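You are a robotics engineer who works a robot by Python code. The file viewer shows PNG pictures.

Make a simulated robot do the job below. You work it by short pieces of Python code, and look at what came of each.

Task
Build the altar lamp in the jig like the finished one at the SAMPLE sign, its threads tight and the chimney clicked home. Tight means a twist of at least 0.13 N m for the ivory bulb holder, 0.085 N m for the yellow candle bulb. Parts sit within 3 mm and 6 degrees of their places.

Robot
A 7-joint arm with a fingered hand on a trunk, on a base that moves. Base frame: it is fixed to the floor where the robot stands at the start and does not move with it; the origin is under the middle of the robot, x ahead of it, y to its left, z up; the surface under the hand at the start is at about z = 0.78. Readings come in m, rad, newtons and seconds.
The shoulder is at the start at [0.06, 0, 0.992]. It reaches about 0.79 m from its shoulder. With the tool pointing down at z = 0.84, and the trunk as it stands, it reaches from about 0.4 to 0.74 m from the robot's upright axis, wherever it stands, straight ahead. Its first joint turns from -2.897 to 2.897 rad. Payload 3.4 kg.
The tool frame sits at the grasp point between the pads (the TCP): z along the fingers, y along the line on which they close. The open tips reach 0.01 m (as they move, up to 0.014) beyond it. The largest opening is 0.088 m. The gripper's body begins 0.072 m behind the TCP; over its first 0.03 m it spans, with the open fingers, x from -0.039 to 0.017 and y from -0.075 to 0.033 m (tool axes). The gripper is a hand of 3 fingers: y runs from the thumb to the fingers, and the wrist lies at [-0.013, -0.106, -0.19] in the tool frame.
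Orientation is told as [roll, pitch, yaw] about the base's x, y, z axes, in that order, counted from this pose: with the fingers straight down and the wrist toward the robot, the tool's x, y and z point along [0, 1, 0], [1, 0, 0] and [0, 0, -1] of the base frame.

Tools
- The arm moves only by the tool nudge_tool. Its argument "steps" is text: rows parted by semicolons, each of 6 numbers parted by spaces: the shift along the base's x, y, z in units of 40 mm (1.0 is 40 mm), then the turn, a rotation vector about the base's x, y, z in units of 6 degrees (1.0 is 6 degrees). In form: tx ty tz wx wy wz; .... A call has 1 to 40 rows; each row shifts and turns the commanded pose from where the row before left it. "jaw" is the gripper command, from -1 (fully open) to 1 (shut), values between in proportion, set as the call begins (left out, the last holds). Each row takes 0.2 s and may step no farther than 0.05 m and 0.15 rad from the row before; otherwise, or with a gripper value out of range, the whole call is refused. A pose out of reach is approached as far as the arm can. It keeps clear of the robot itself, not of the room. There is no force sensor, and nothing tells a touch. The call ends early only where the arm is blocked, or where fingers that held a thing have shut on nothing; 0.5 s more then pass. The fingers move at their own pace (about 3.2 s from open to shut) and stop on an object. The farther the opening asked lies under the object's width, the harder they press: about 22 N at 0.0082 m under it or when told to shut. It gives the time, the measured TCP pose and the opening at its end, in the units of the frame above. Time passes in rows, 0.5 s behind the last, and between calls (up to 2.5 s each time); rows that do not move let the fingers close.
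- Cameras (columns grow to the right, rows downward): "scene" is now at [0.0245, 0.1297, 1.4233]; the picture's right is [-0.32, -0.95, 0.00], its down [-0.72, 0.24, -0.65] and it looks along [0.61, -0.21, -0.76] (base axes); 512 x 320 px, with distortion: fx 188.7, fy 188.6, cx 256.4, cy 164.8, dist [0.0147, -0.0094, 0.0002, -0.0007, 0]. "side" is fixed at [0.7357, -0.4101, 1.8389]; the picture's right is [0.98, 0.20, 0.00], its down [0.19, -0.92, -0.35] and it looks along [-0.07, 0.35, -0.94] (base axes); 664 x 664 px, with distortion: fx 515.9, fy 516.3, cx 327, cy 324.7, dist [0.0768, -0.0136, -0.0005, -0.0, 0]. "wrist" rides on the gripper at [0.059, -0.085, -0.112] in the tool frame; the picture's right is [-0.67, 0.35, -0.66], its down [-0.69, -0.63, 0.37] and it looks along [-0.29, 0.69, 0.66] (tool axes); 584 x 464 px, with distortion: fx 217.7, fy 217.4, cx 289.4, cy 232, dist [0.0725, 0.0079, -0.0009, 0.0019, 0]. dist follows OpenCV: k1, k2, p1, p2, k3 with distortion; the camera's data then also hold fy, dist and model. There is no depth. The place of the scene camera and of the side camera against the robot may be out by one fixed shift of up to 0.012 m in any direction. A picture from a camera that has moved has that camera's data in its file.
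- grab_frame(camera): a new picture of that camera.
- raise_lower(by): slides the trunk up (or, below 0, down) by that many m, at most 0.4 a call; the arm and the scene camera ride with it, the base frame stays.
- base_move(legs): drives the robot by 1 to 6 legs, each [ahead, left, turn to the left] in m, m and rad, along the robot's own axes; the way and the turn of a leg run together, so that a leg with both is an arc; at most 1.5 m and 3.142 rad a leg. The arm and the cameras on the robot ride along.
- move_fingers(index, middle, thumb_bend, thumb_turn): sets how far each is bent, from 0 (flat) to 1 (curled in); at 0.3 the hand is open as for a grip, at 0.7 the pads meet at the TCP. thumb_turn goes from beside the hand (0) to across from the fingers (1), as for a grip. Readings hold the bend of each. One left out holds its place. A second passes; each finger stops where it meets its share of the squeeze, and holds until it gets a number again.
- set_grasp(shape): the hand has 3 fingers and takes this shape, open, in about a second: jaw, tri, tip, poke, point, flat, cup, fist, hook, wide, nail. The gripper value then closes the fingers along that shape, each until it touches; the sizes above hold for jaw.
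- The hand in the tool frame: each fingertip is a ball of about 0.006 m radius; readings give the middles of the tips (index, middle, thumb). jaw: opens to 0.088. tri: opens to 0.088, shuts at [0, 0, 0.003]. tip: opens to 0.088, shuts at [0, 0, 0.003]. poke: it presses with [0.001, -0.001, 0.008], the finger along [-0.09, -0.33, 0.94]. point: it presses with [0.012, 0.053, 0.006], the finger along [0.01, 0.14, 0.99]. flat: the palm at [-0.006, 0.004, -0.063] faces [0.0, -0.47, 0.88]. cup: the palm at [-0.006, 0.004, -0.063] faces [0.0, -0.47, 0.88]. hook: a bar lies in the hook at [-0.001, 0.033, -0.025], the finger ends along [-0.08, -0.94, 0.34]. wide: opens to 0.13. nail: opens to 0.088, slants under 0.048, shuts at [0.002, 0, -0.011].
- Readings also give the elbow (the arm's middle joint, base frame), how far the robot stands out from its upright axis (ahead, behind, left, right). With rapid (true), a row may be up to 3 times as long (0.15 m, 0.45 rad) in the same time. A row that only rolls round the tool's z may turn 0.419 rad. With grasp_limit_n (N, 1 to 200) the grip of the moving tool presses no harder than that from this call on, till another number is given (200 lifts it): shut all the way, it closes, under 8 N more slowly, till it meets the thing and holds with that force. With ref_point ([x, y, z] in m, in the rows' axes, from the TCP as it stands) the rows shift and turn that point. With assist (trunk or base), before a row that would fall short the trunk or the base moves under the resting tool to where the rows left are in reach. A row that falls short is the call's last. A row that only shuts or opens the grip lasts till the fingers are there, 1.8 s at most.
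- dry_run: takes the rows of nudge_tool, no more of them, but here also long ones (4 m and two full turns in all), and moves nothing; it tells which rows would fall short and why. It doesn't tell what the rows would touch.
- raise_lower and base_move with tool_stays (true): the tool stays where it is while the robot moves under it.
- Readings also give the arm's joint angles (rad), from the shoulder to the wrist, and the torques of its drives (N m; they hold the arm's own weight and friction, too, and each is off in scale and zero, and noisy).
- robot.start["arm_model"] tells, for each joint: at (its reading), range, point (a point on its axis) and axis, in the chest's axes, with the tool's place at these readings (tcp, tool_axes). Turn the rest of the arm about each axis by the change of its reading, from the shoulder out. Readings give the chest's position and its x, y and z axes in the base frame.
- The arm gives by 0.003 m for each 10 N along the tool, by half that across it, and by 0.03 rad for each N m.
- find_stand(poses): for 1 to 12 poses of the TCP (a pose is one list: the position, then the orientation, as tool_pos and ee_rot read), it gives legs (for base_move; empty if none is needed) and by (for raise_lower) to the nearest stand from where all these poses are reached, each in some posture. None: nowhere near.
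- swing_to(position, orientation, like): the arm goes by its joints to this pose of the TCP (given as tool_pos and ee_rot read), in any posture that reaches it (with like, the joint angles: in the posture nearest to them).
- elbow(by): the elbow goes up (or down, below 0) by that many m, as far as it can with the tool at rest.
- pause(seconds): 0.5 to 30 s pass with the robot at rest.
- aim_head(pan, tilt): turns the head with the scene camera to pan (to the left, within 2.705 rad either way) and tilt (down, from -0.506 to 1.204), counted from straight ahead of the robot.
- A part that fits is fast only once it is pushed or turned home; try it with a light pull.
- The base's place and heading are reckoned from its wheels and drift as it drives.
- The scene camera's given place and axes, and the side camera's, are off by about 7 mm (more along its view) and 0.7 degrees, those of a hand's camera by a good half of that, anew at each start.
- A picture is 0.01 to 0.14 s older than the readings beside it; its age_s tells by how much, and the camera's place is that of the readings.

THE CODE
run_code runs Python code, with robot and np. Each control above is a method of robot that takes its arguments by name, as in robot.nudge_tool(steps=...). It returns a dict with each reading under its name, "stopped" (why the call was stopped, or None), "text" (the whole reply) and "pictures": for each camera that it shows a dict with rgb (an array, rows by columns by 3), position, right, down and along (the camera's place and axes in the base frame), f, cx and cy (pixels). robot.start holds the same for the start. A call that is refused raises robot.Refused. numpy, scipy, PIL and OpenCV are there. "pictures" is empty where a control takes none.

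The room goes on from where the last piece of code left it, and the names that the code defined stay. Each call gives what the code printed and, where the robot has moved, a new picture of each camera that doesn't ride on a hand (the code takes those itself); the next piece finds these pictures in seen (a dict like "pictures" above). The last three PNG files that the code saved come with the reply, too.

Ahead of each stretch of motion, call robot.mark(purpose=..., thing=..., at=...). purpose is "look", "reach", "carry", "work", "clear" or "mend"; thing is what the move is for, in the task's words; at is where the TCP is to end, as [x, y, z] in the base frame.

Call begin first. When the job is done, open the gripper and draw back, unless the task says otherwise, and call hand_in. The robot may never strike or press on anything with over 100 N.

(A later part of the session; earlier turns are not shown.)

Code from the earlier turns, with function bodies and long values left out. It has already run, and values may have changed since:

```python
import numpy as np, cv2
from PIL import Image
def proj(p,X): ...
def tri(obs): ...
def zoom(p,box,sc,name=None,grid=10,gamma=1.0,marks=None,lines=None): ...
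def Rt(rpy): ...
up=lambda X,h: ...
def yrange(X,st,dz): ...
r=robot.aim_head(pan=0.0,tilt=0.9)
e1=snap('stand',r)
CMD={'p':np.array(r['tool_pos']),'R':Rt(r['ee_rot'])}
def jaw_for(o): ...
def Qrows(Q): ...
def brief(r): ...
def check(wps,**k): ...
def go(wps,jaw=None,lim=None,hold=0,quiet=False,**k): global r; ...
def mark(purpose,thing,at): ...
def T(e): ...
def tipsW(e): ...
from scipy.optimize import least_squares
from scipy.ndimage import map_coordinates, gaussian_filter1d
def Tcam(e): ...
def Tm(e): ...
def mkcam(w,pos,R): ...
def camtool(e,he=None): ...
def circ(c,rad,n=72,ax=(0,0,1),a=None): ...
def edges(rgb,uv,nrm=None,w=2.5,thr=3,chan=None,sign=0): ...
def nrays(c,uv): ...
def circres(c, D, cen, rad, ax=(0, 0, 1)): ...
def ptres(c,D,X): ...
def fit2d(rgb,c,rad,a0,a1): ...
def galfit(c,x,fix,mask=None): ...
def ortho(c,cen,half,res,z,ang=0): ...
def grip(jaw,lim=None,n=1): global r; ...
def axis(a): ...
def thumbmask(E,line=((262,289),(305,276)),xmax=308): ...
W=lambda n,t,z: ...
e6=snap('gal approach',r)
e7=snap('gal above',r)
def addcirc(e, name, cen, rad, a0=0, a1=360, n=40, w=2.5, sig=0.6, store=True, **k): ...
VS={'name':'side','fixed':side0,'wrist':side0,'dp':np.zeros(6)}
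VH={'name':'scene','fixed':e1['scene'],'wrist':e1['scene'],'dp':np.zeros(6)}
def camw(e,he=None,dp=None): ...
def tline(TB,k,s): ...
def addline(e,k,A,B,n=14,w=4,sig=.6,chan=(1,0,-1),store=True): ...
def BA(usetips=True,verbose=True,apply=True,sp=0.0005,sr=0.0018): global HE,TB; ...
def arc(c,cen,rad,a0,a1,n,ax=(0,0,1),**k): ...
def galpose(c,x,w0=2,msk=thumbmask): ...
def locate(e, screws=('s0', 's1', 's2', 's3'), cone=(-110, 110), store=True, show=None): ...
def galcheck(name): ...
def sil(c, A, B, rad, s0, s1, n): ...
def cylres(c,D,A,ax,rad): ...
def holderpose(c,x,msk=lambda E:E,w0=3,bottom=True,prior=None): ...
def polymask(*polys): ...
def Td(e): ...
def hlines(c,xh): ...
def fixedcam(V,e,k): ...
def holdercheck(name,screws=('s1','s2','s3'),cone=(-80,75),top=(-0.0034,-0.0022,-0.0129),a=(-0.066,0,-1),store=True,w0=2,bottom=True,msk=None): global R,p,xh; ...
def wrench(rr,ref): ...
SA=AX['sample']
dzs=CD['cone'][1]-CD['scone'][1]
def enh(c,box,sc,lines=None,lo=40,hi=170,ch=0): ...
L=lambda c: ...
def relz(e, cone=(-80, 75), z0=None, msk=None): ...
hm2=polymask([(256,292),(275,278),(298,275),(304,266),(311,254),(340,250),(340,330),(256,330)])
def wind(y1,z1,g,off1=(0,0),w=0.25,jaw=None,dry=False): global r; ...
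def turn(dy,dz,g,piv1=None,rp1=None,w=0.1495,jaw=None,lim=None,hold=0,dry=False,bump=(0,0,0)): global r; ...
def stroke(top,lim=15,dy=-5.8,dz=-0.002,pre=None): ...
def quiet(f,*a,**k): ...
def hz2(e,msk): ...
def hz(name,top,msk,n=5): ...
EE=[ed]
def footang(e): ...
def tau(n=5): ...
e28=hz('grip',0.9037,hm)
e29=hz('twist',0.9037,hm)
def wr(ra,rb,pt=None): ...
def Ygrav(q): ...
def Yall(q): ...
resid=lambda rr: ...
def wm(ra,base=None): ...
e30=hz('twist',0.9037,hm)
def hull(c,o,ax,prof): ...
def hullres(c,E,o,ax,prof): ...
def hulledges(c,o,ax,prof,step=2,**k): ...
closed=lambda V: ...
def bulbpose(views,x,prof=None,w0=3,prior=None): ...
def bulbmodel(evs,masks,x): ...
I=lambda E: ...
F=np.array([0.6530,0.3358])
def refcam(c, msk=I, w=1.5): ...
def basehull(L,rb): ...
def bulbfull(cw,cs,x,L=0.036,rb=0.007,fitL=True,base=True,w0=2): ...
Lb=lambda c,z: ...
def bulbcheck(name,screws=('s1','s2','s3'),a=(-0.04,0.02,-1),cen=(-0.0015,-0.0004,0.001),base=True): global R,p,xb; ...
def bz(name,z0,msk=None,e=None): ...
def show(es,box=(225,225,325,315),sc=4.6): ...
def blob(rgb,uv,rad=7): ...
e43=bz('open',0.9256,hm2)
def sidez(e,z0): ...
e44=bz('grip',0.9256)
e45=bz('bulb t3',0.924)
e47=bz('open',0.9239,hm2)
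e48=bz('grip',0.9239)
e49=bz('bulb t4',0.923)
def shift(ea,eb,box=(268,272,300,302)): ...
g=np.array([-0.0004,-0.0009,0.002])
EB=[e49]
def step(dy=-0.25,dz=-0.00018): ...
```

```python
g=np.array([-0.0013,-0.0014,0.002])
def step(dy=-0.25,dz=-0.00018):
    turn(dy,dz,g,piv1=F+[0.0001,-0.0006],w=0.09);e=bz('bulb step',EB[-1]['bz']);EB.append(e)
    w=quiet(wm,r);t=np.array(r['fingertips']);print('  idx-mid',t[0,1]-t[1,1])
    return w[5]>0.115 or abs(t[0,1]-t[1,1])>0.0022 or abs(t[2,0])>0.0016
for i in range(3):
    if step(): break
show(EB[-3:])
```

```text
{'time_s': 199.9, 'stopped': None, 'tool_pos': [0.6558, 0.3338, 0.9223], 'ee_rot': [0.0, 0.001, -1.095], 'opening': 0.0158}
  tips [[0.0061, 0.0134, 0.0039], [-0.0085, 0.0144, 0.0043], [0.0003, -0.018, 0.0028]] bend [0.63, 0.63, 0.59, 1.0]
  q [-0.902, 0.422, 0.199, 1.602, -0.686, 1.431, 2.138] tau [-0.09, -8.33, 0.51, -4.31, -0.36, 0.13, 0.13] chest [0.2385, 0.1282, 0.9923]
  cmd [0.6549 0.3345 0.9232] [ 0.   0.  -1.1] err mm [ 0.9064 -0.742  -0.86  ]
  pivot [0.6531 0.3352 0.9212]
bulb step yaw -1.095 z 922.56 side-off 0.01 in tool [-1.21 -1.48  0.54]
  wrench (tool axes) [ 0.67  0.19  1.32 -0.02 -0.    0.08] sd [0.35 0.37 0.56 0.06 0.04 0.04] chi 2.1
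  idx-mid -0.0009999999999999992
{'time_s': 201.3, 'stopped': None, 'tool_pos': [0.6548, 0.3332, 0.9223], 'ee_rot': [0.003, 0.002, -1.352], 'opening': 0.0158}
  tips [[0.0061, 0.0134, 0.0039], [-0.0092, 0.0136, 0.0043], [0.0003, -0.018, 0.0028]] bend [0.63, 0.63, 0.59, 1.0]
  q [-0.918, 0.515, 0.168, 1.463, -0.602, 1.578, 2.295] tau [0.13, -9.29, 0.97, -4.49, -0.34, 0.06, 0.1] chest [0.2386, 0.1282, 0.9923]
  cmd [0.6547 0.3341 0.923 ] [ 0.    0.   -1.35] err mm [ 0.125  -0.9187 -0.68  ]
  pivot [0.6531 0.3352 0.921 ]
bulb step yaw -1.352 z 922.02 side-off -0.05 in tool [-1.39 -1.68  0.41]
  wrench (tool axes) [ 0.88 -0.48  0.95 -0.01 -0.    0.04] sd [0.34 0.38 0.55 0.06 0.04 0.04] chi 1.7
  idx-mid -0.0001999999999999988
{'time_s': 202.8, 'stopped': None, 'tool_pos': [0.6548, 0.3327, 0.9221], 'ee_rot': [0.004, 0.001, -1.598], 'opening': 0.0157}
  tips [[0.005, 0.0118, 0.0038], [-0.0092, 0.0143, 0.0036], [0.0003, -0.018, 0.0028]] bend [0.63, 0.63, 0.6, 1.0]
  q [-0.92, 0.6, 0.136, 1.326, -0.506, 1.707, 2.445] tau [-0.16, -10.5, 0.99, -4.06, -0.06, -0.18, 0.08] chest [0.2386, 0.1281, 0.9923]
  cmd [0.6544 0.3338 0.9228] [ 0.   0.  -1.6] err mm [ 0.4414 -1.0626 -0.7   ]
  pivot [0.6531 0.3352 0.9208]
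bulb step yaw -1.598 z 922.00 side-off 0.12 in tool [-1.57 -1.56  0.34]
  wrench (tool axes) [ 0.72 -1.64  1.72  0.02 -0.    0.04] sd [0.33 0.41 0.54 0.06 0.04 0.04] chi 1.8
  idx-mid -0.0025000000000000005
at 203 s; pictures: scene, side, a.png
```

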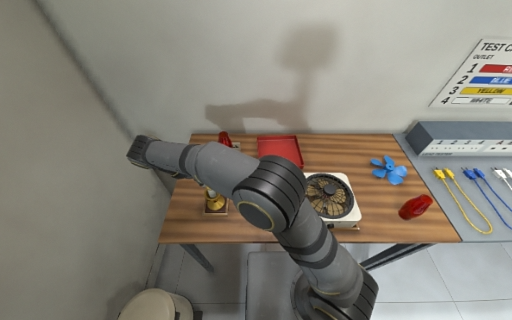

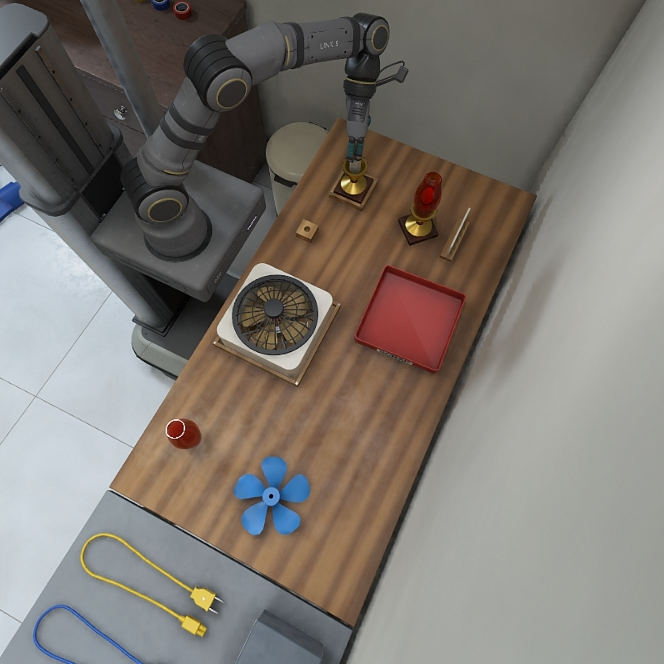

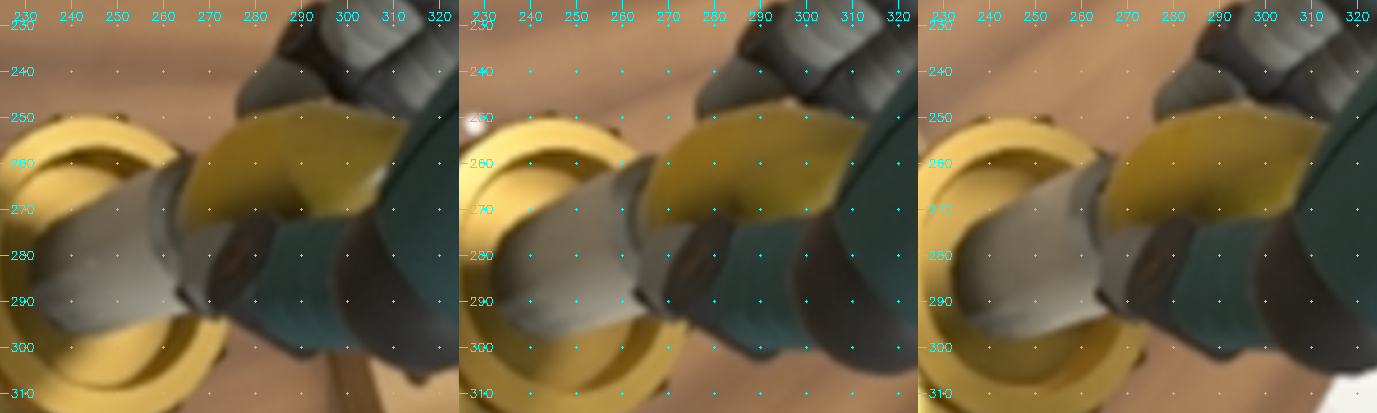

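```python
def step(dy=-0.22,dz=-0.00012,piv=(0.0002,-0.0009)):
    turn(dy,dz,g,piv1=F+piv,w=0.09);e=bz('bulb step',EB[-1]['bz']);EB.append(e)
    w=quiet(wm,r);t=np.array(r['fingertips']);print('  idx-mid',t[0,1]-t[1,1])
    return w[5]>0.115 or abs(t[0,1]-t[1,1])>0.003 or abs(t[2,0])>0.0016
for i in range(3):
    if step(): break
show(EB[-3:])
```

```text
{'time_s': 204.2, 'stopped': None, 'tool_pos': [0.6548, 0.3329, 0.9221], 'ee_rot': [0.005, -0.003, -1.816], 'opening': 0.017}
  tips [[0.0049, 0.0133, 0.0041], [-0.01, 0.0136, 0.0031], [0.0003, -0.018, 0.0028]] bend [0.63, 0.63, 0.6, 1.0]
  q [-0.915, 0.674, 0.105, 1.211, -0.414, 1.812, 2.588] tau [-0.42, -10.89, 0.83, -3.73, -0.02, 0.07, 0.07] chest [0.2387, 0.1282, 0.9923]
  cmd [0.6541 0.3332 0.9227] [ 0.    0.   -1.82] err mm [ 0.6854 -0.3226 -0.58  ]
  pivot [0.6532 0.3349 0.9207]
bulb step yaw -1.816 z 922.04 side-off -0.13 in tool [-1.57 -1.5   0.05]
  wrench (tool axes) [-0.19 -1.06  1.64  0.01  0.01  0.05] sd [0.31 0.44 0.54 0.06 0.04 0.04] chi 1.8
  idx-mid -0.0002999999999999999
{'time_s': 205.4, 'stopped': None, 'tool_pos': [0.6548, 0.3331, 0.9223], 'ee_rot': [0.003, -0.001, -2.034], 'opening': 0.0154}
  tips [[0.0037, 0.013, 0.0041], [-0.0092, 0.0125, 0.0037], [-0.0001, -0.0165, 0.0023]] bend [0.63, 0.63, 0.59, 1.0]
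  q [-0.899, 0.74, 0.079, 1.1, -0.305, 1.901, 2.738] tau [-0.29, -10.47, 0.95, -4.73, 0.19, -0.02, 0.06] chest [0.2387, 0.1281, 0.9923]
  cmd [0.6537 0.3331 0.9226] [ 0.    0.   -2.04] err mm [ 1.0735  0.0365 -0.26  ]
  pivot [0.6532 0.3349 0.9206]
bulb step yaw -2.034 z 921.59 side-off -0.00 in tool [-1.76 -1.02  0.58]
  wrench (tool axes) [-0.5  -2.14  1.58  0.   -0.02  0.09] sd [0.3  0.47 0.55 0.06 0.04 0.04] chi 2.7
  idx-mid 0.0004999999999999987
{'time_s': 206.6, 'stopped': None, 'tool_pos': [0.6545, 0.3324, 0.9225], 'ee_rot': [0.003, 0.0, -2.257], 'opening': 0.0162}
  tips [[0.0037, 0.013, 0.0041], [-0.0092, 0.0125, 0.0037], [-0.0001, -0.0165, 0.0023]] bend [0.63, 0.63, 0.59, 1.0]
  q [-0.874, 0.787, 0.054, 1.021, -0.187, 1.962, 2.908] tau [-0.3, -11.15, 1.55, -4.1, 0.48, -0.17, -0.01] chest [0.2388, 0.1279, 0.9923]
  cmd [0.6533 0.333  0.9224] [ 0.    0.   -2.26] err mm [ 1.187  -0.5928  0.06  ]
  pivot [0.6532 0.3349 0.9204]
bulb step yaw -2.257 z 921.80 side-off 0.02 in tool [-1.65 -1.09  0.52]
  wrench (tool axes) [-1.79 -2.43  2.36  0.02 -0.02  0.07] sd [0.29 0.49 0.55 0.06 0.04 0.04] chi 2.4
  idx-mid 0.0004999999999999987
at 207 s; pictures: scene, side, a.png
```

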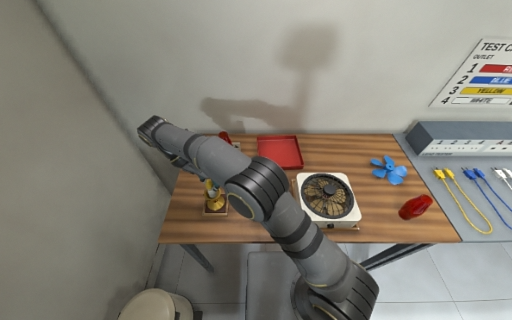

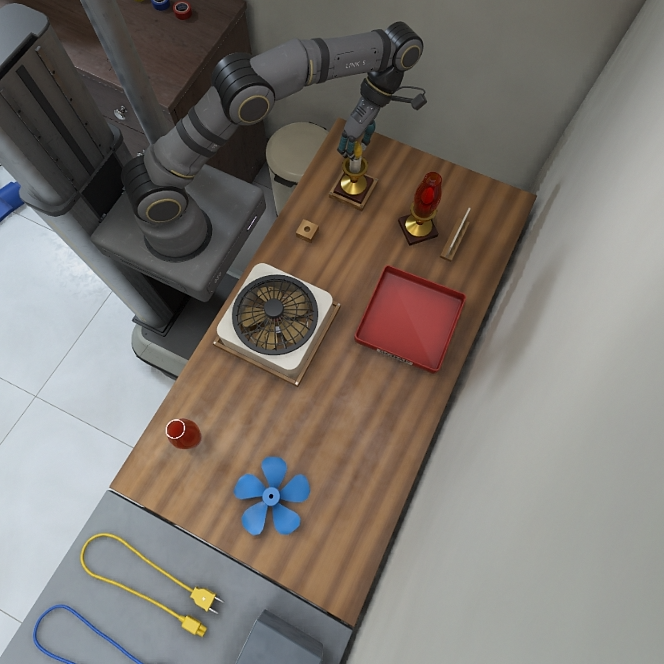

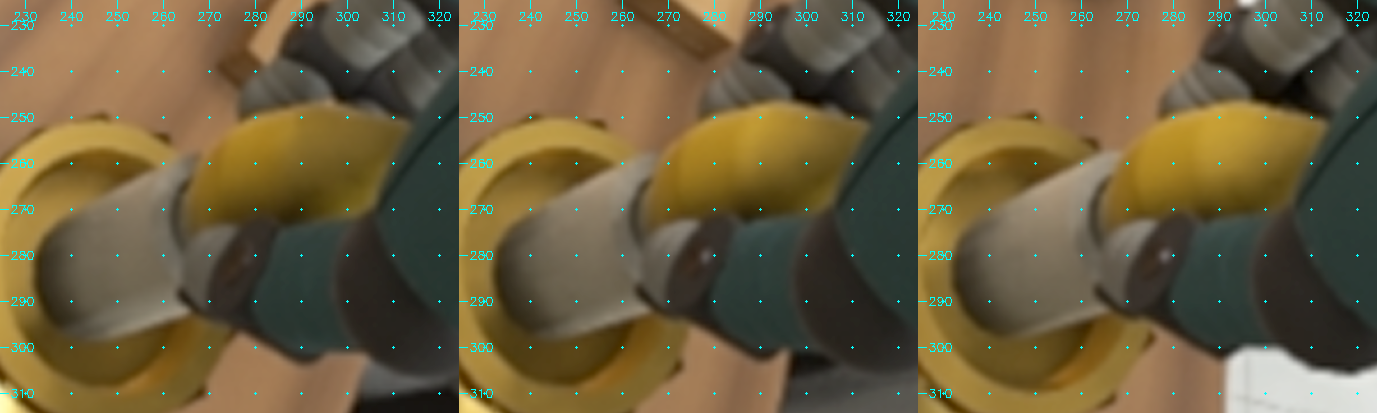

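```python
rh=r
grip(jaw_for(0.040));e50=bz('rel',0.9217,hm2);wm(rh,r)
g=np.array([-0.0010,-0.0012,0.002])
wind(0.3,0.9232,g,off1=(0.0,-0.0004),jaw=jaw_for(0.046),w=0.2);e51=bz('open',0.9217,hm2)
```

```text
{'time_s': 208.0, 'stopped': None, 'tool_pos': [0.6536, 0.3339, 0.9203], 'ee_rot': [0.002, 0.003, -2.259], 'opening': 0.0401}
  tips [[0.0042, 0.0274, 0.0029], [-0.0095, 0.0263, 0.0032], [0.0001, -0.0272, 0.0021]] bend [0.51, 0.51, 0.54, 1.0]
  q [-0.874, 0.785, 0.054, 1.023, -0.183, 1.958, 2.908] tau [0.02, -11.89, 0.62, -4.16, -0.11, 0.49, 0.03] chest [0.239, 0.1283, 0.9923]
  cmd [0.6533 0.333  0.9224] [ 0.    0.   -2.26] err mm [ 0.287   0.9072 -2.14  ]
rel yaw -2.259 z 921.35 side-off -0.15 in tool [-0.58 -0.23 -0.5 ]
  wrench (tool axes) [-0.18  0.15 -0.17  0.   -0.   -0.02] sd [0.29 0.49 0.55 0.06 0.04 0.04] chi 0.2
  wrench (tool axes) [-1.61 -2.58  2.53  0.02 -0.02  0.09] sd [0.29 0.49 0.55 0.06 0.04 0.04] chi 2.2
{'time_s': 211.6, 'stopped': None, 'tool_pos': [0.654, 0.3359, 0.9227], 'ee_rot': [0.0, 0.002, 0.3], 'opening': 0.0452}
  tips [[0.0059, 0.0287, 0.0028], [-0.0085, 0.0287, 0.0034], [0.0, -0.03, 0.0018]] bend [0.49, 0.49, 0.5, 1.0]
  q [-0.689, 0.016, 0.176, 2.126, -0.457, 0.421, 0.668] tau [0.02, -6.48, 0.51, -4.28, 0.03, -0.42, 0.01] chest [0.2386, 0.128, 0.9923]
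  cmd [0.6539 0.3367 0.9232] [0.  0.  0.3] err mm [ 0.1491 -0.81   -0.5   ]
open yaw 0.3 z 921.24 side-off 0.30 in tool [-0.27 -1.73  1.47]
  wrench (tool axes) [ 0.12 -0.69 -0.43 -0.01  0.02 -0.05] sd [0.34 0.71 0.77 0.06 0.04 0.04] chi 2.3
at 212 s; pictures: scene, side
```

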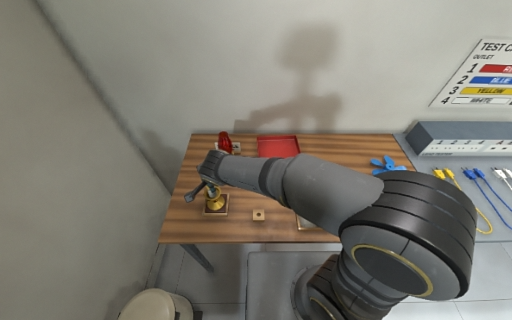

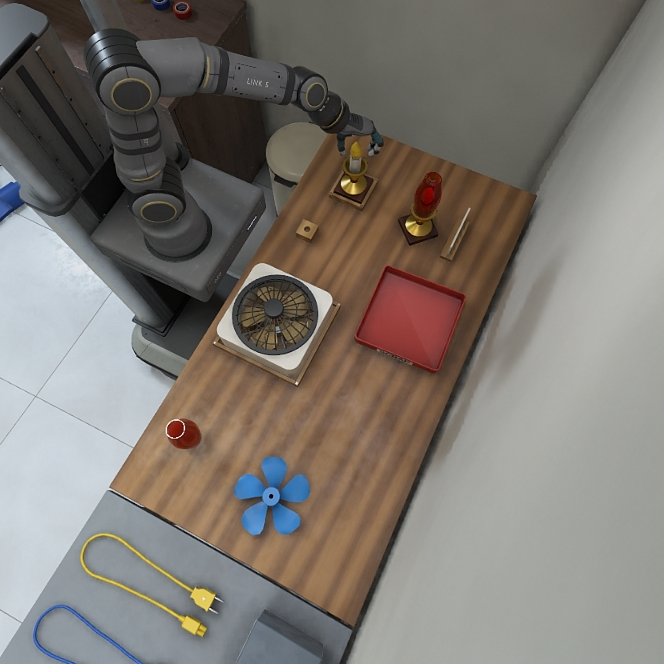

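```python
grip(1,14);e52=bz('grip',0.9213);EB=[e52]
for i in range(5):
    if step(-0.25,-0.00025,piv=(0.0001,-0.0003)): break
show([e52]+EB[-2:])
```

```text
{'time_s': 213.4, 'stopped': None, 'tool_pos': [0.6539, 0.3364, 0.9225], 'ee_rot': [-0.002, 0.003, 0.302], 'opening': 0.0176}
  tips [[0.0051, 0.0125, 0.0036], [-0.0089, 0.013, 0.003], [-0.0002, -0.0174, 0.0024]] bend [0.63, 0.64, 0.59, 1.0]
  q [-0.689, 0.016, 0.176, 2.126, -0.459, 0.419, 0.67] tau [0.35, -6.31, 0.41, -4.43, -0.13, -0.28, 0.06] chest [0.2386, 0.1282, 0.9923]
  cmd [0.6539 0.3367 0.9232] [0.  0.  0.3] err mm [ 0.0491 -0.31   -0.7   ]
grip yaw 0.302 z 921.61 side-off 0.20 in tool [-0.74 -1.7   0.95]
  wrench (tool axes) [-0.7  -0.42 -0.49 -0.01 -0.    0.03] sd [0.34 0.71 0.77 0.06 0.04 0.04] chi 1.2
{'time_s': 214.8, 'stopped': None, 'tool_pos': [0.6544, 0.3362, 0.9225], 'ee_rot': [-0.002, 0.003, 0.056], 'opening': 0.0165}
  tips [[0.0054, 0.011, 0.0028], [-0.0089, 0.013, 0.003], [-0.0002, -0.0174, 0.0024]] bend [0.64, 0.64, 0.6, 1.0]
  q [-0.745, 0.051, 0.201, 2.087, -0.719, 0.581, 1.154] tau [0.41, -6.61, 0.56, -5.26, -0.17, -0.19, 0.04] chest [0.2388, 0.1281, 0.9923]
  cmd [0.6542 0.3366 0.923 ] [0.   0.   0.05] err mm [ 0.1515 -0.3587 -0.45  ]
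  pivot [0.6531 0.3355 0.921 ]
bulb step yaw 0.056 z 921.63 side-off 0.47 in tool [-0.94 -1.93  0.8 ]
  wrench (tool axes) [-0.34 -0.32 -1.53  0.02  0.    0.  ] sd [0.33 0.66 0.73 0.06 0.04 0.04] chi 2.0
  idx-mid -0.002
{'time_s': 216.0, 'stopped': None, 'tool_pos': [0.6551, 0.3353, 0.9227], 'ee_rot': [0.0, 0.003, -0.196], 'opening': 0.0167}
  tips [[0.005, 0.0119, 0.003], [-0.0089, 0.013, 0.003], [-0.0002, -0.0174, 0.0024]] bend [0.64, 0.64, 0.6, 1.0]
  q [-0.796, 0.108, 0.213, 2.021, -0.805, 0.771, 1.464] tau [-0.19, -7.45, 0.5, -5.51, -0.51, -0.06, 0.11] chest [0.2387, 0.1282, 0.9923]
  cmd [0.6545 0.3362 0.9227] [ 0.   0.  -0.2] err mm [ 0.6253 -0.9417 -0.    ]
  pivot [0.6531 0.3355 0.9207]
bulb step yaw -0.196 z 922.03 side-off 0.07 in tool [-1.1  -1.61  0.96]
  wrench (tool axes) [-0.06  0.33 -2.42 -0.02 -0.01  0.05] sd [0.35 0.55 0.68 0.06 0.04 0.04] chi 2.0
  idx-mid -0.0010999999999999985
{'time_s': 217.2, 'stopped': None, 'tool_pos': [0.6547, 0.3358, 0.9211], 'ee_rot': [0.002, -0.001, -0.451], 'opening': 0.0168}
  tips [[0.0051, 0.0132, 0.0027], [-0.0089, 0.013, 0.003], [-0.0002, -0.0174, 0.0024]] bend [0.64, 0.64, 0.59, 1.0]
  q [-0.845, 0.187, 0.216, 1.929, -0.815, 0.972, 1.703] tau [-0.54, -6.46, 1.13, -3.76, 0.06, 0.34, 0.02] chest [0.2389, 0.1282, 0.9923]
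  cmd [0.6546 0.3359 0.9225] [ 0.    0.   -0.45] err mm [ 0.0845 -0.0785 -1.35  ]
  pivot [0.6531 0.3355 0.9205]
bulb step yaw -0.451 z 921.22 side-off 0.34 in tool [-0.89 -1.98  0.41]
  wrench (tool axes) [-1.47 -2.21  0.66 -0.01 -0.01  0.06] sd [0.37 0.46 0.63 0.06 0.04 0.04] chi 2.0
  idx-mid 0.00020000000000000052
{'time_s': 218.5, 'stopped': None, 'tool_pos': [0.6551, 0.3357, 0.921], 'ee_rot': [-0.002, -0.002, -0.696], 'opening': 0.017}
  tips [[0.0045, 0.0119, 0.0025], [-0.0107, 0.0129, 0.0042], [-0.0004, -0.0184, 0.0023]] bend [0.64, 0.64, 0.6, 1.0]
  q [-0.883, 0.274, 0.208, 1.813, -0.784, 1.155, 1.881] tau [-0.38, -7.34, 0.94, -4.1, -0.06, 0.35, 0.04] chest [0.2388, 0.1282, 0.9923]
  cmd [0.6547 0.3355 0.9222] [ 0.   0.  -0.7] err mm [ 0.438   0.2082 -1.2   ]
  pivot [0.6531 0.3355 0.9202]
bulb step yaw -0.696 z 921.42 side-off 0.13 in tool [-1.32 -1.83  0.31]
  wrench (tool axes) [-1.29 -1.24  0.42 -0.   -0.01  0.06] sd [0.37 0.4  0.59 0.06 0.04 0.04] chi 2.1
  idx-mid -0.0009999999999999992
{'time_s': 219.7, 'stopped': None, 'tool_pos': [0.6548, 0.3358, 0.9213], 'ee_rot': [-0.001, -0.003, -0.948], 'opening': 0.0167}
  tips [[0.0045, 0.0119, 0.0025], [-0.0107, 0.0129, 0.0042], [-0.0029, -0.0184, 0.0011]] bend [0.64, 0.63, 0.6, 1.0]
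  q [-0.915, 0.37, 0.188, 1.679, -0.723, 1.335, 2.047] tau [-0.82, -8.65, 0.95, -4.46, -0.18, 0.51, 0.08] chest [0.2389, 0.1282, 0.9923]
  cmd [0.6546 0.3351 0.922 ] [ 0.    0.   -0.95] err mm [ 0.1886  0.6944 -0.65  ]
  pivot [0.6531 0.3355 0.92  ]
bulb step yaw -0.948 z 920.87 side-off 0.66 in tool [-2.07 -1.4   0.96]
  wrench (tool axes) [-1.5  -1.19 -1.11 -0.03 -0.01  0.1 ] sd [0.36 0.37 0.57 0.06 0.04 0.04] chi 2.8
  idx-mid -0.0009999999999999992
at 220 s; pictures: scene, side, a.png
```

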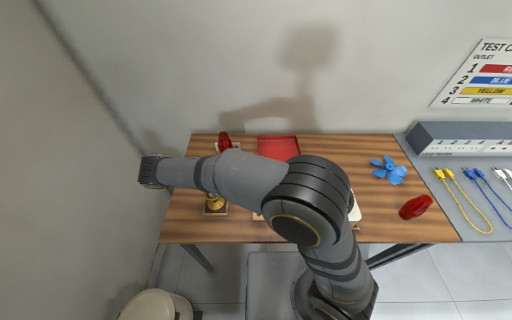

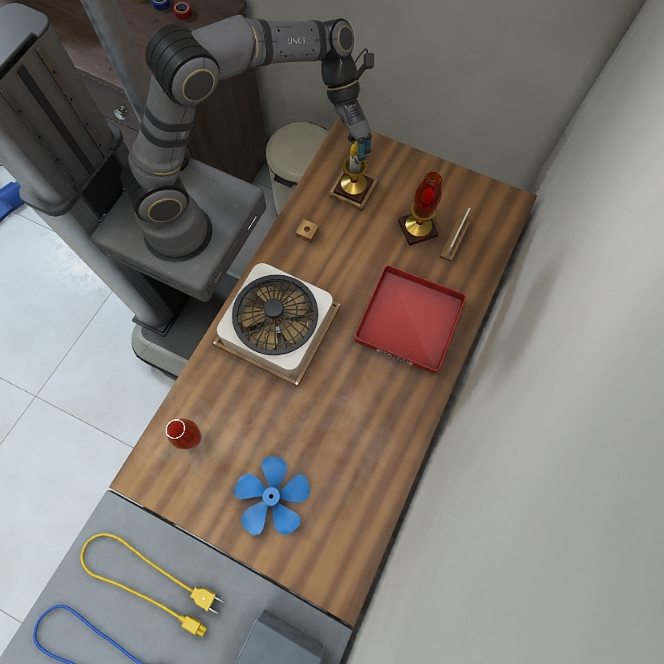

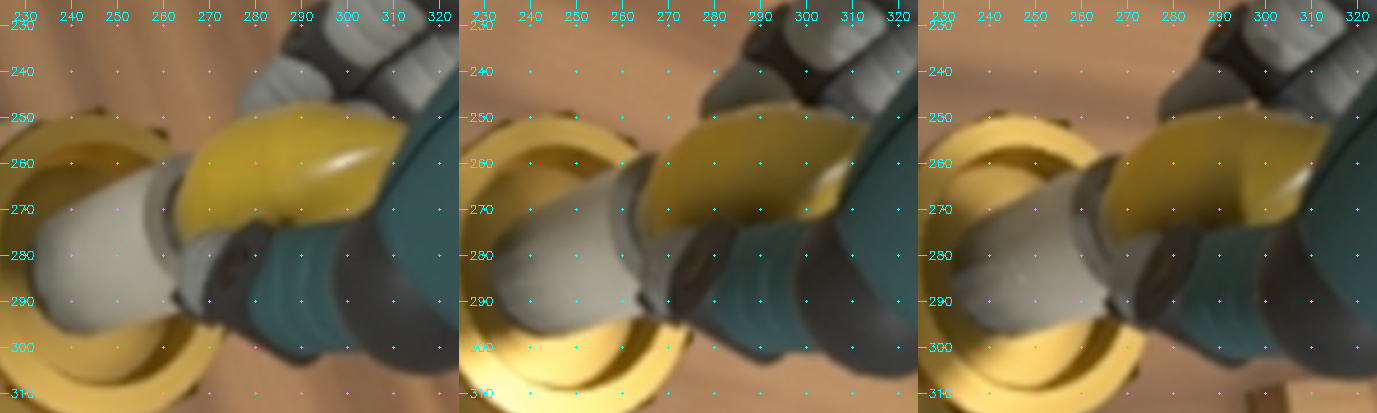

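```python
turn(-0.09,-0.0004,g,w=0.05);e53=bz('twist',0.9209);t4=tau(3);wm(t4)
show(EB[-2:]+[e53])
```

```text
{'time_s': 220.5, 'stopped': None, 'tool_pos': [0.6549, 0.3357, 0.9211], 'ee_rot': [0.004, -0.004, -1.03], 'opening': 0.0167}
  tips [[0.0045, 0.0119, 0.0025], [-0.0088, 0.0133, 0.0028], [-0.0029, -0.0184, 0.0011]] bend [0.64, 0.63, 0.6, 1.0]
  q [-0.923, 0.4, 0.18, 1.637, -0.702, 1.384, 2.101] tau [-0.97, -8.54, 1.22, -4.13, 0.24, 0.18, 0.06] chest [0.2389, 0.1281, 0.9923]
  cmd [0.6546 0.335  0.9216] [ 0.    0.   -1.04] err mm [ 0.3301  0.7287 -0.45  ]
  pivot [0.6531 0.3355 0.9196]
twist yaw -1.03 z 921.11 side-off 0.78 in tool [-2.34 -1.27  0.7 ]
  wrench (tool axes) [-1.1  -2.2   0.92  0.02 -0.01  0.1 ] sd [0.36 0.37 0.56 0.06 0.04 0.04] chi 2.1
  tau mean [-0.88  -8.772  1.562 -4.028  0.195  0.052  0.053] sd [0.157 0.175 0.229 0.231 0.031 0.091 0.01 ]
  wrench (tool axes) [-0.67 -2.38  0.97  0.01 -0.    0.07] sd [0.36 0.37 0.56 0.06 0.04 0.04] chi 0.7
at 222 s; pictures: scene, side, a.png
```

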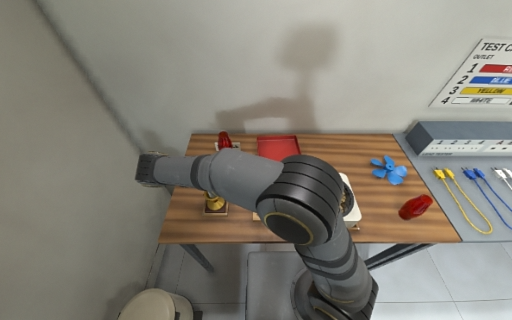

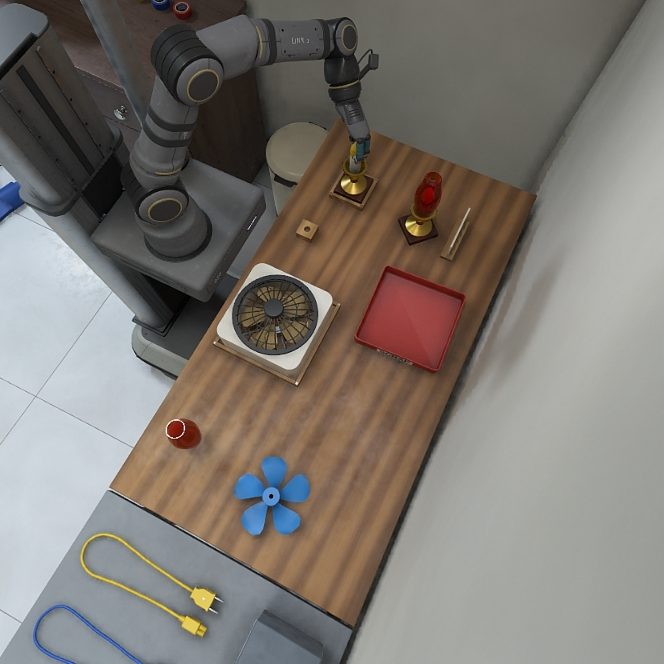

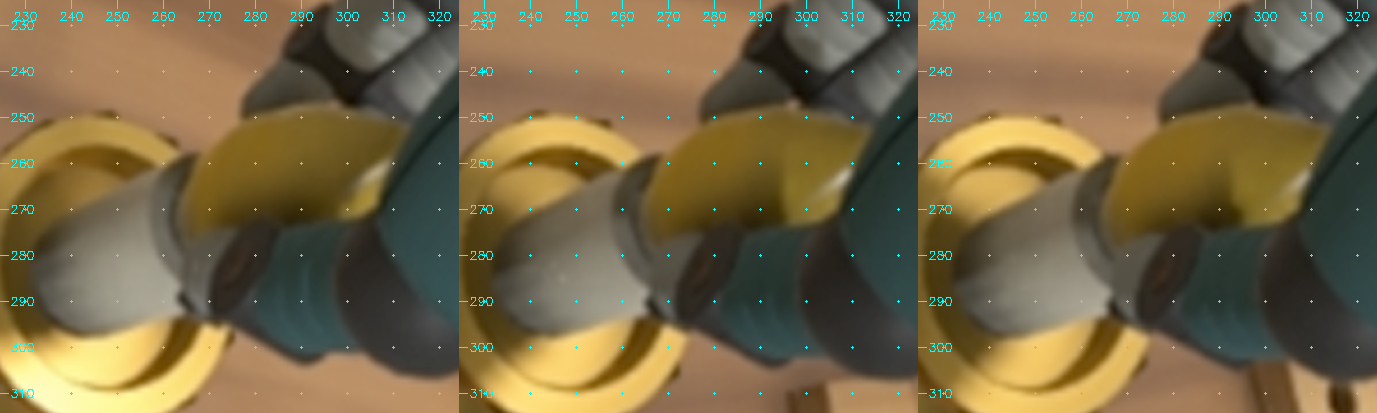

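```python
def twist(dy,dxy=(0,0),dz=-0.0003,lim=None,n=3):
    global t4
    piv=CMD['p']+Rt(CMD['e'])@(g+[dxy[0],dxy[1],0])
    turn(dy,dz,g,piv1=piv,w=0.05,lim=lim);e=bz('twist',0.9209);EB.append(e);t4=tau(n);return wm(t4)
twist(-0.12,(-0.0002,0.0006),lim=18)
show([e53]+EB[-1:])
```

```text
{'time_s': 223.2, 'stopped': None, 'tool_pos': [0.6549, 0.3352, 0.9222], 'ee_rot': [0.002, -0.003, -1.147], 'opening': 0.0164}
  tips [[0.0045, 0.0119, 0.0025], [-0.0105, 0.0127, 0.0028], [0.0002, -0.0178, 0.0015]] bend [0.64, 0.64, 0.6, 1.0]
  q [-0.93, 0.443, 0.168, 1.574, -0.663, 1.457, 2.169] tau [-0.61, -8.36, 0.91, -3.93, 0.26, 0.58, 0.08] chest [0.2389, 0.1283, 0.9923]
  cmd [0.6546 0.3342 0.9213] [ 0.    0.   -1.16] err mm [0.2727 1.0195 0.95  ]
  pivot [0.6532 0.3349 0.9193]
twist yaw -1.147 z 921.34 side-off 0.20 in tool [-1.35 -1.34  0.49]
  wrench (tool axes) [-2.35 -1.16  1.01  0.   -0.01  0.17] sd [0.35 0.37 0.55 0.06 0.04 0.04] chi 2.9
  tau mean [-0.5   -8.7    1.185 -3.642  0.288  0.428  0.058] sd [0.074 0.249 0.219 0.194 0.032 0.106 0.022]
  wrench (tool axes) [-2.07 -1.41  1.38  0.01 -0.01  0.13] sd [0.35 0.37 0.55 0.06 0.04 0.04] chi 1.1
at 225 s; pictures: scene, side, a.png
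```

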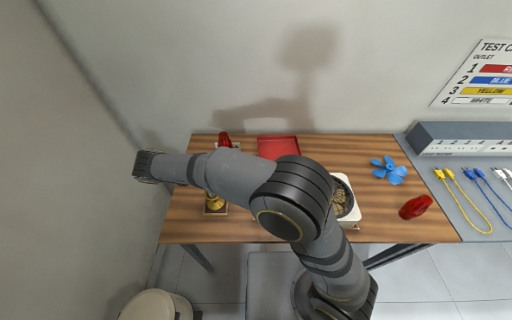

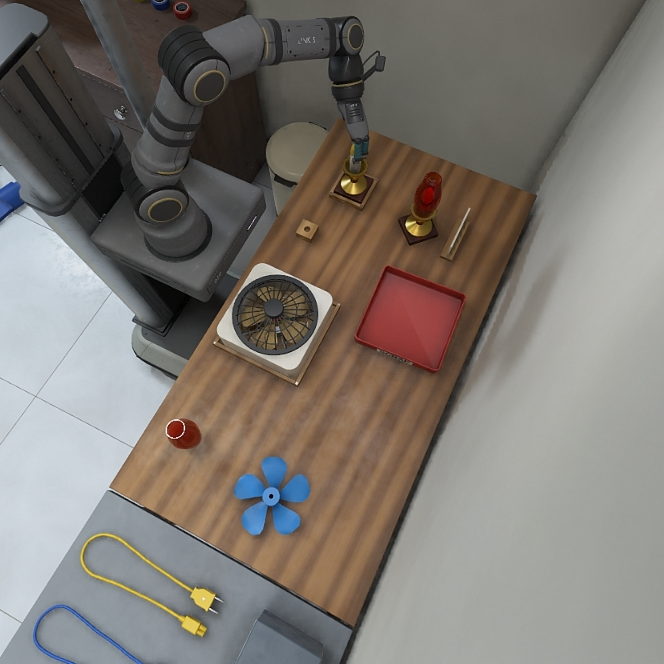

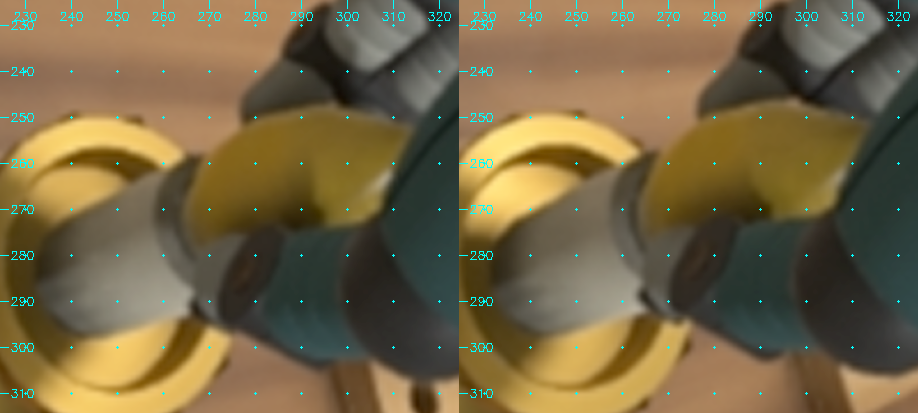

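```python
twist(-0.11,(0.0003,0.0002))
show([e53]+EB[-2:])
```

```text
{'time_s': 225.8, 'stopped': None, 'tool_pos': [0.6554, 0.335, 0.922], 'ee_rot': [0.006, 0.0, -1.261], 'opening': 0.016}
  tips [[0.0045, 0.0119, 0.0025], [-0.0105, 0.0127, 0.0028], [-0.0015, -0.0179, 0.0014]] bend [0.64, 0.64, 0.6, 1.0]
  q [-0.935, 0.483, 0.154, 1.513, -0.625, 1.52, 2.239] tau [-0.96, -8.68, 0.88, -4.12, 0.29, 0.34, 0.13] chest [0.2389, 0.1281, 0.9923]
  cmd [0.6549 0.334  0.921 ] [ 0.    0.   -1.27] err mm [0.5032 1.0321 1.05  ]
  pivot [0.6536 0.3348 0.919 ]
twist yaw -1.261 z 921.36 side-off -0.27 in tool [-1.55 -1.43  0.22]
  wrench (tool axes) [-1.48 -1.61  1.4   0.   -0.01  0.2 ] sd [0.35 0.37 0.55 0.06 0.04 0.04] chi 3.2
  tau mean [-0.645 -8.875  1.258 -3.752  0.27   0.295  0.098] sd [0.232 0.179 0.274 0.249 0.032 0.042 0.022]
  wrench (tool axes) [-1.48 -1.54  1.7   0.   -0.    0.15] sd [0.35 0.37 0.55 0.06 0.04 0.04] chi 0.9
at 227 s; pictures: scene, side, a.png
```

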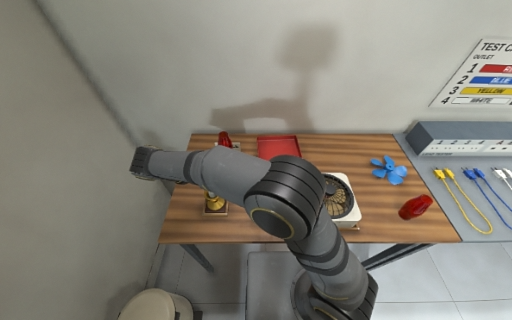

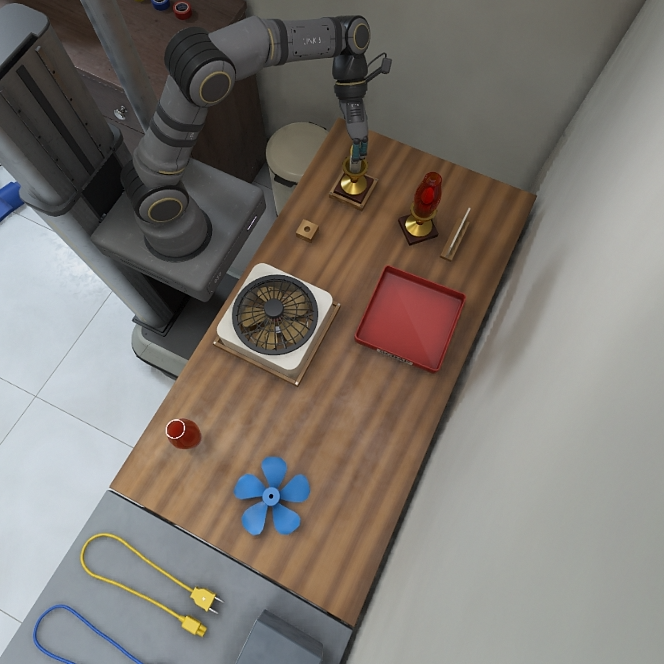

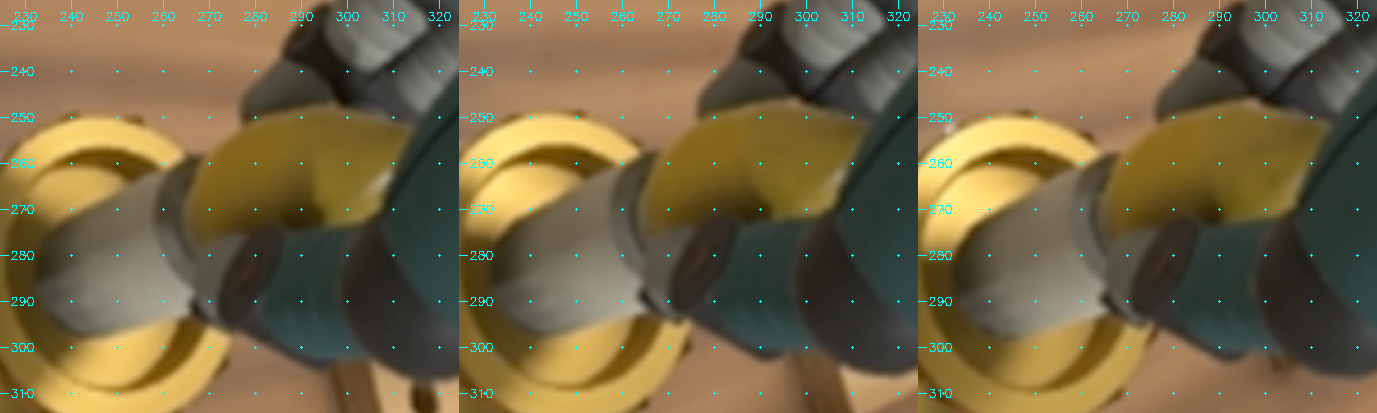

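```python
twist(-0.07,(0.0001,0.0002),dz=-0.0001)
tl=t4
mark('clear','yellow candle bulb',CMD['p']+[0,0,0.06])
grip(jaw_for(0.05));e54=bz('rel',0.9209,hm2);tu=tau(2);wm(tl,tu)
show(EB[-2:]+[e54])
c1=camw(e1);cs=camw(VS);ch=camw(VH)
print(tri([(c1,(256,383.5)),(cs,(175,428.7))]))
Image.fromarray(np.hstack([zoom(c1,(200,350,280,410),8,gamma=.8),zoom(ch,(390,185,440,225),12,gamma=.8)])).save('b.png')
```

```text
{'time_s': 228.1, 'stopped': None, 'tool_pos': [0.655, 0.3347, 0.922], 'ee_rot': [0.004, -0.001, -1.332], 'opening': 0.016}
  tips [[0.0045, 0.0119, 0.0025], [-0.0105, 0.0127, 0.0028], [0.0001, -0.0184, 0.0018]] bend [0.64, 0.64, 0.6, 1.0]
  q [-0.937, 0.51, 0.145, 1.475, -0.6, 1.562, 2.279] tau [-0.6, -8.85, 1.09, -3.83, 0.32, 0.41, 0.14] chest [0.2389, 0.1282, 0.9923]
  cmd [0.655  0.3337 0.9209] [ 0.    0.   -1.34] err mm [0.0111 0.9831 1.15  ]
  pivot [0.6537 0.3347 0.9189]
twist yaw -1.332 z 921.40 side-off -0.13 in tool [-1.22 -1.47  0.17]
  wrench (tool axes) [-1.77 -1.31  1.71 -0.   -0.01  0.22] sd [0.34 0.38 0.55 0.06 0.04 0.04] chi 1.7
  tau mean [-0.545 -9.115  1.335 -3.722  0.313  0.342  0.105] sd [0.085 0.183 0.202 0.077 0.03  0.045 0.031]
  wrench (tool axes) [-1.73 -1.48  1.66  0.   -0.    0.17] sd [0.34 0.38 0.55 0.06 0.04 0.04] chi 0.7
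{'time_s': 231.1, 'stopped': None, 'tool_pos': [0.6545, 0.3334, 0.9198], 'ee_rot': [0.004, -0.003, -1.338], 'opening': 0.0494}
  tips [[0.0063, 0.0305, 0.0043], [-0.01, 0.03, 0.0034], [0.0003, -0.0329, 0.0023]] bend [0.47, 0.48, 0.48, 1.0]
  q [-0.937, 0.511, 0.143, 1.477, -0.599, 1.56, 2.285] tau [-0.02, -9.9, 0.79, -4.27, -0.34, 0.31, 0.04] chest [0.2388, 0.1283, 0.9923]
  cmd [0.655  0.3337 0.9209] [ 0.    0.   -1.34] err mm [-0.4889 -0.3169 -1.05  ]
rel yaw -1.338 z 921.00 side-off -0.04 in tool [-0.73 -2.11 -1.09]
  wrench (tool axes) [-0.22 -0.1  -0.12 -0.01 -0.   -0.01] sd [0.34 0.38 0.55 0.06 0.04 0.04] chi 0.5
  tau mean [  0.073 -10.      0.73   -4.253  -0.343   0.313   0.053] sd [0.081 0.092 0.122 0.156 0.025 0.035 0.015]
  wrench (tool axes) [-1.55 -1.45  1.81  0.   -0.    0.16] sd [0.34 0.38 0.55 0.06 0.04 0.04] chi 0.5
(array([ 0.4391, -0.3122,  0.8949]), [array([-0.2, -0.9]), array([-0.6,  0.1])])
at 232 s; pictures: scene, side, a.png, b.png
```

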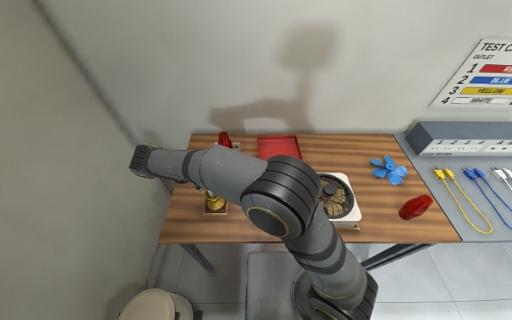

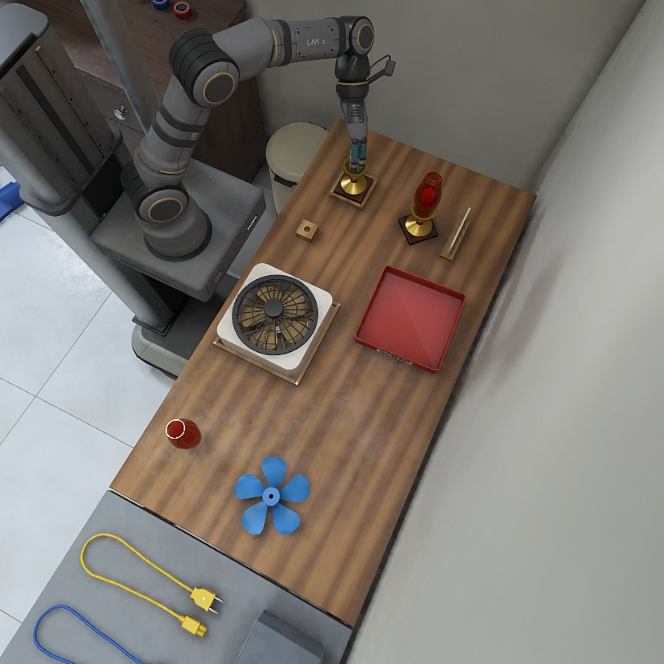

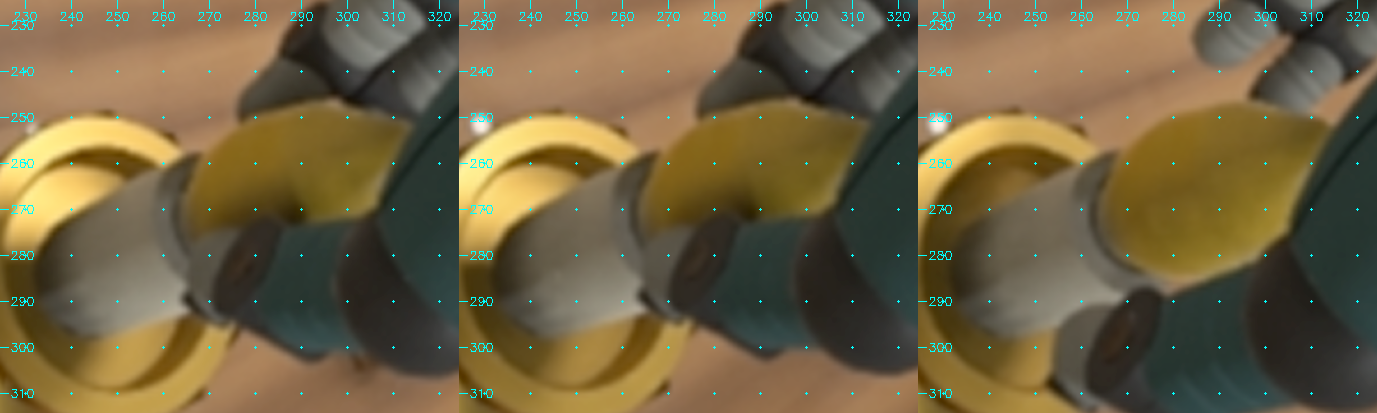

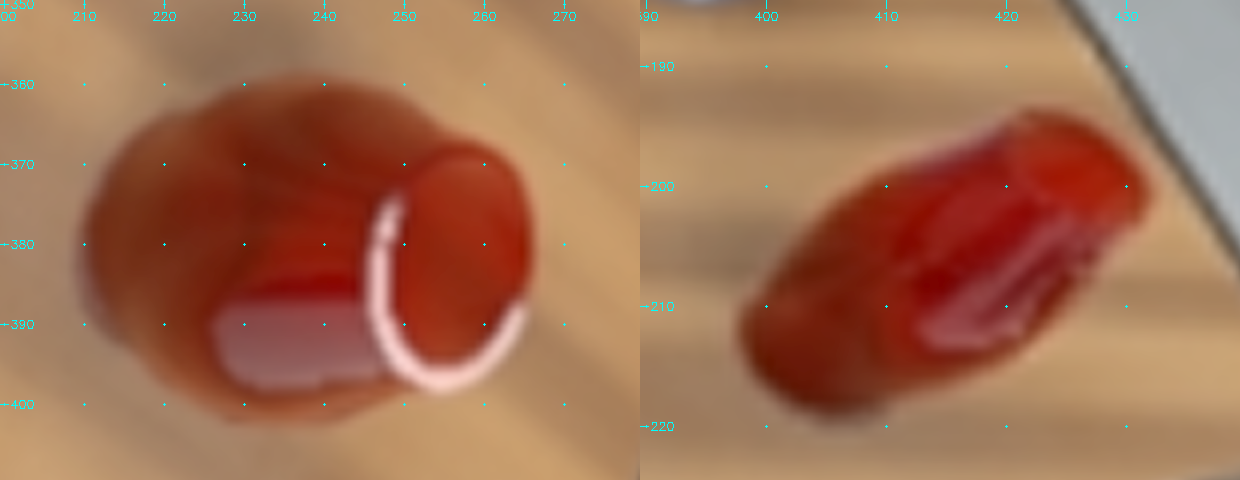

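```python
from scipy.interpolate import PchipInterpolator
def revres(c,D,o,ax,hs,rs):
    # signed distance (px) of rays to a solid of revolution
    d=D@np.array([c['right'],c['down'],c['along']]);P0=c['position'];cen=o+np.outer(hs,ax)
    t=((cen-P0)@ax)[None,:]/(d@ax)[:,None];v=P0+d[:,None,:]*t[...,None]-cen[None];rr=np.linalg.norm(v,axis=2);u=v/rr[...,None]
    tg=np.cross(ax,u);n=np.cross(d[:,None,:],tg);n/=np.linalg.norm(n,axis=2)[...,None]
    dist=(rr-rs[None])*np.abs((n*u).sum(2))/t*c['f'];k=np.argmin(rr-rs[None],1)
    return dist[np.arange(len(d)),k]
def revoutline(c,o,ax,hs,rs,step=2):
    uvs=[proj(c,circ(o+ax*h,q,64,ax=ax)) for h,q in zip(hs,rs)];lo=np.floor(np.min([u.min(0) for u in uvs],0))-2;hi=np.max([u.max(0) for u in uvs],0)+2
    s=8;m=np.zeros((int((hi[1]-lo[1])*s),int((hi[0]-lo[0])*s)),np.uint8)
    for a,b in zip(uvs[:-1],uvs[1:]): cv2.fillConvexPoly(m,cv2.convexHull(np.round((np.vstack([a,b])-lo)*s).astype(np.int32)),1)
    C=max(cv2.findContours(m,cv2.RETR_EXTERNAL,cv2.CHAIN_APPROX_NONE)[0],key=len)[:,0].astype(float)
    C=gaussian_filter1d(C,4,axis=0,mode='wrap');return C[::int(step*s)]/s+lo
HK=np.array([0,0.012,0.03,0.05,0.07,0.09,0.105]);RK=np.array([.021,.021,.0255,.028,.0255,.021,.0185,.018])
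def cprof(y):
    hk=np.r_[HK,y[-1]];hs=np.linspace(0,y[-1],78);return hs,PchipInterpolator(hk,y[:-1])(hs)
Z=np.array([0,0,1.])
def rededges(c,uv,w):
    return edges(c['red'],uv,w=w,chan=(1,0,0),sign=-1,thr=4).reshape(-1,2)
def addred(c):
    c=dict(c);a=c['rgb'].astype(float);q=np.clip(100*np.log((a[...,0]+25)/(a[...,1]+25)),-50,110);c['red']=np.repeat(q[...,None],3,2);return c
m6=polymask([(280,197),(296,185),(300,230),(280,230)],[(300,213),(315,199),(352,182),(375,176),(380,240),(300,240)])
m7=polymask([(340,280),(368,280),(376,350),(340,350)],[(392,284),(440,342),(520,342),(520,250)])
VW=[(addred(camw(e1)),0,I),(addred(camw(VS)),0,I),(addred(camw(VH)),0,I),(addred(camw(e6)),1,m6),(addred(camw(e7)),1,m7),(addred(camw(VS)),1,lambda E:E[E[:,1]<203]),(addred(camw(VH)),1,lambda E:E[E[:,1]<150])]
y=np.r_[0.4391,-0.3122,0.8637-dzs,RK,0.115];y0=y.copy()
org=lambda y,k:np.r_[y[:2],0.7803] if k==0 else np.r_[SA,y[2]]
for w in (3,2,1.3):
    Es=[m(rededges(c,revoutline(c,org(y,k),Z,*cprof(y[3:])),w)) for c,k,m in VW];Ds=[nrays(v[0],E) for v,E in zip(VW,Es)]
    s=least_squares(lambda y:np.concatenate([revres(c,D,org(y,k),Z,*cprof(y[3:])) for (c,k,m),D in zip(VW,Ds)]+[(y-y0)*200]),y,x_scale=1e-3,loss='soft_l1',f_scale=.3,max_nfev=20);y=s.x
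print(y,np.median(np.abs(s.fun)));YC=y.copy();CP=cprof(YC[3:])
ims=[]
for (c,k,m),E in list(zip(VW,Es))[:6]:
    O=revoutline(c,org(y,k),Z,*CP,step=1);u,v=((O.min(0)+O.max(0))/2).astype(int)
    ims.append(zoom(c,(u-50,v-42,u+50,v+42),4.5,marks=E,lines=[closed(O)],grid=0))
Image.fromarray(np.vstack([np.hstack(ims[:3]),np.hstack(ims[3:])])).save('a.png')
```

```text
[ 0.4406 -0.312   0.8539  0.0177  0.0196  0.0239  0.0262  0.0253  0.0203  0.0173  0.0161  0.1155] 0.2639123373294772
at 232 s; pictures: a.png
```

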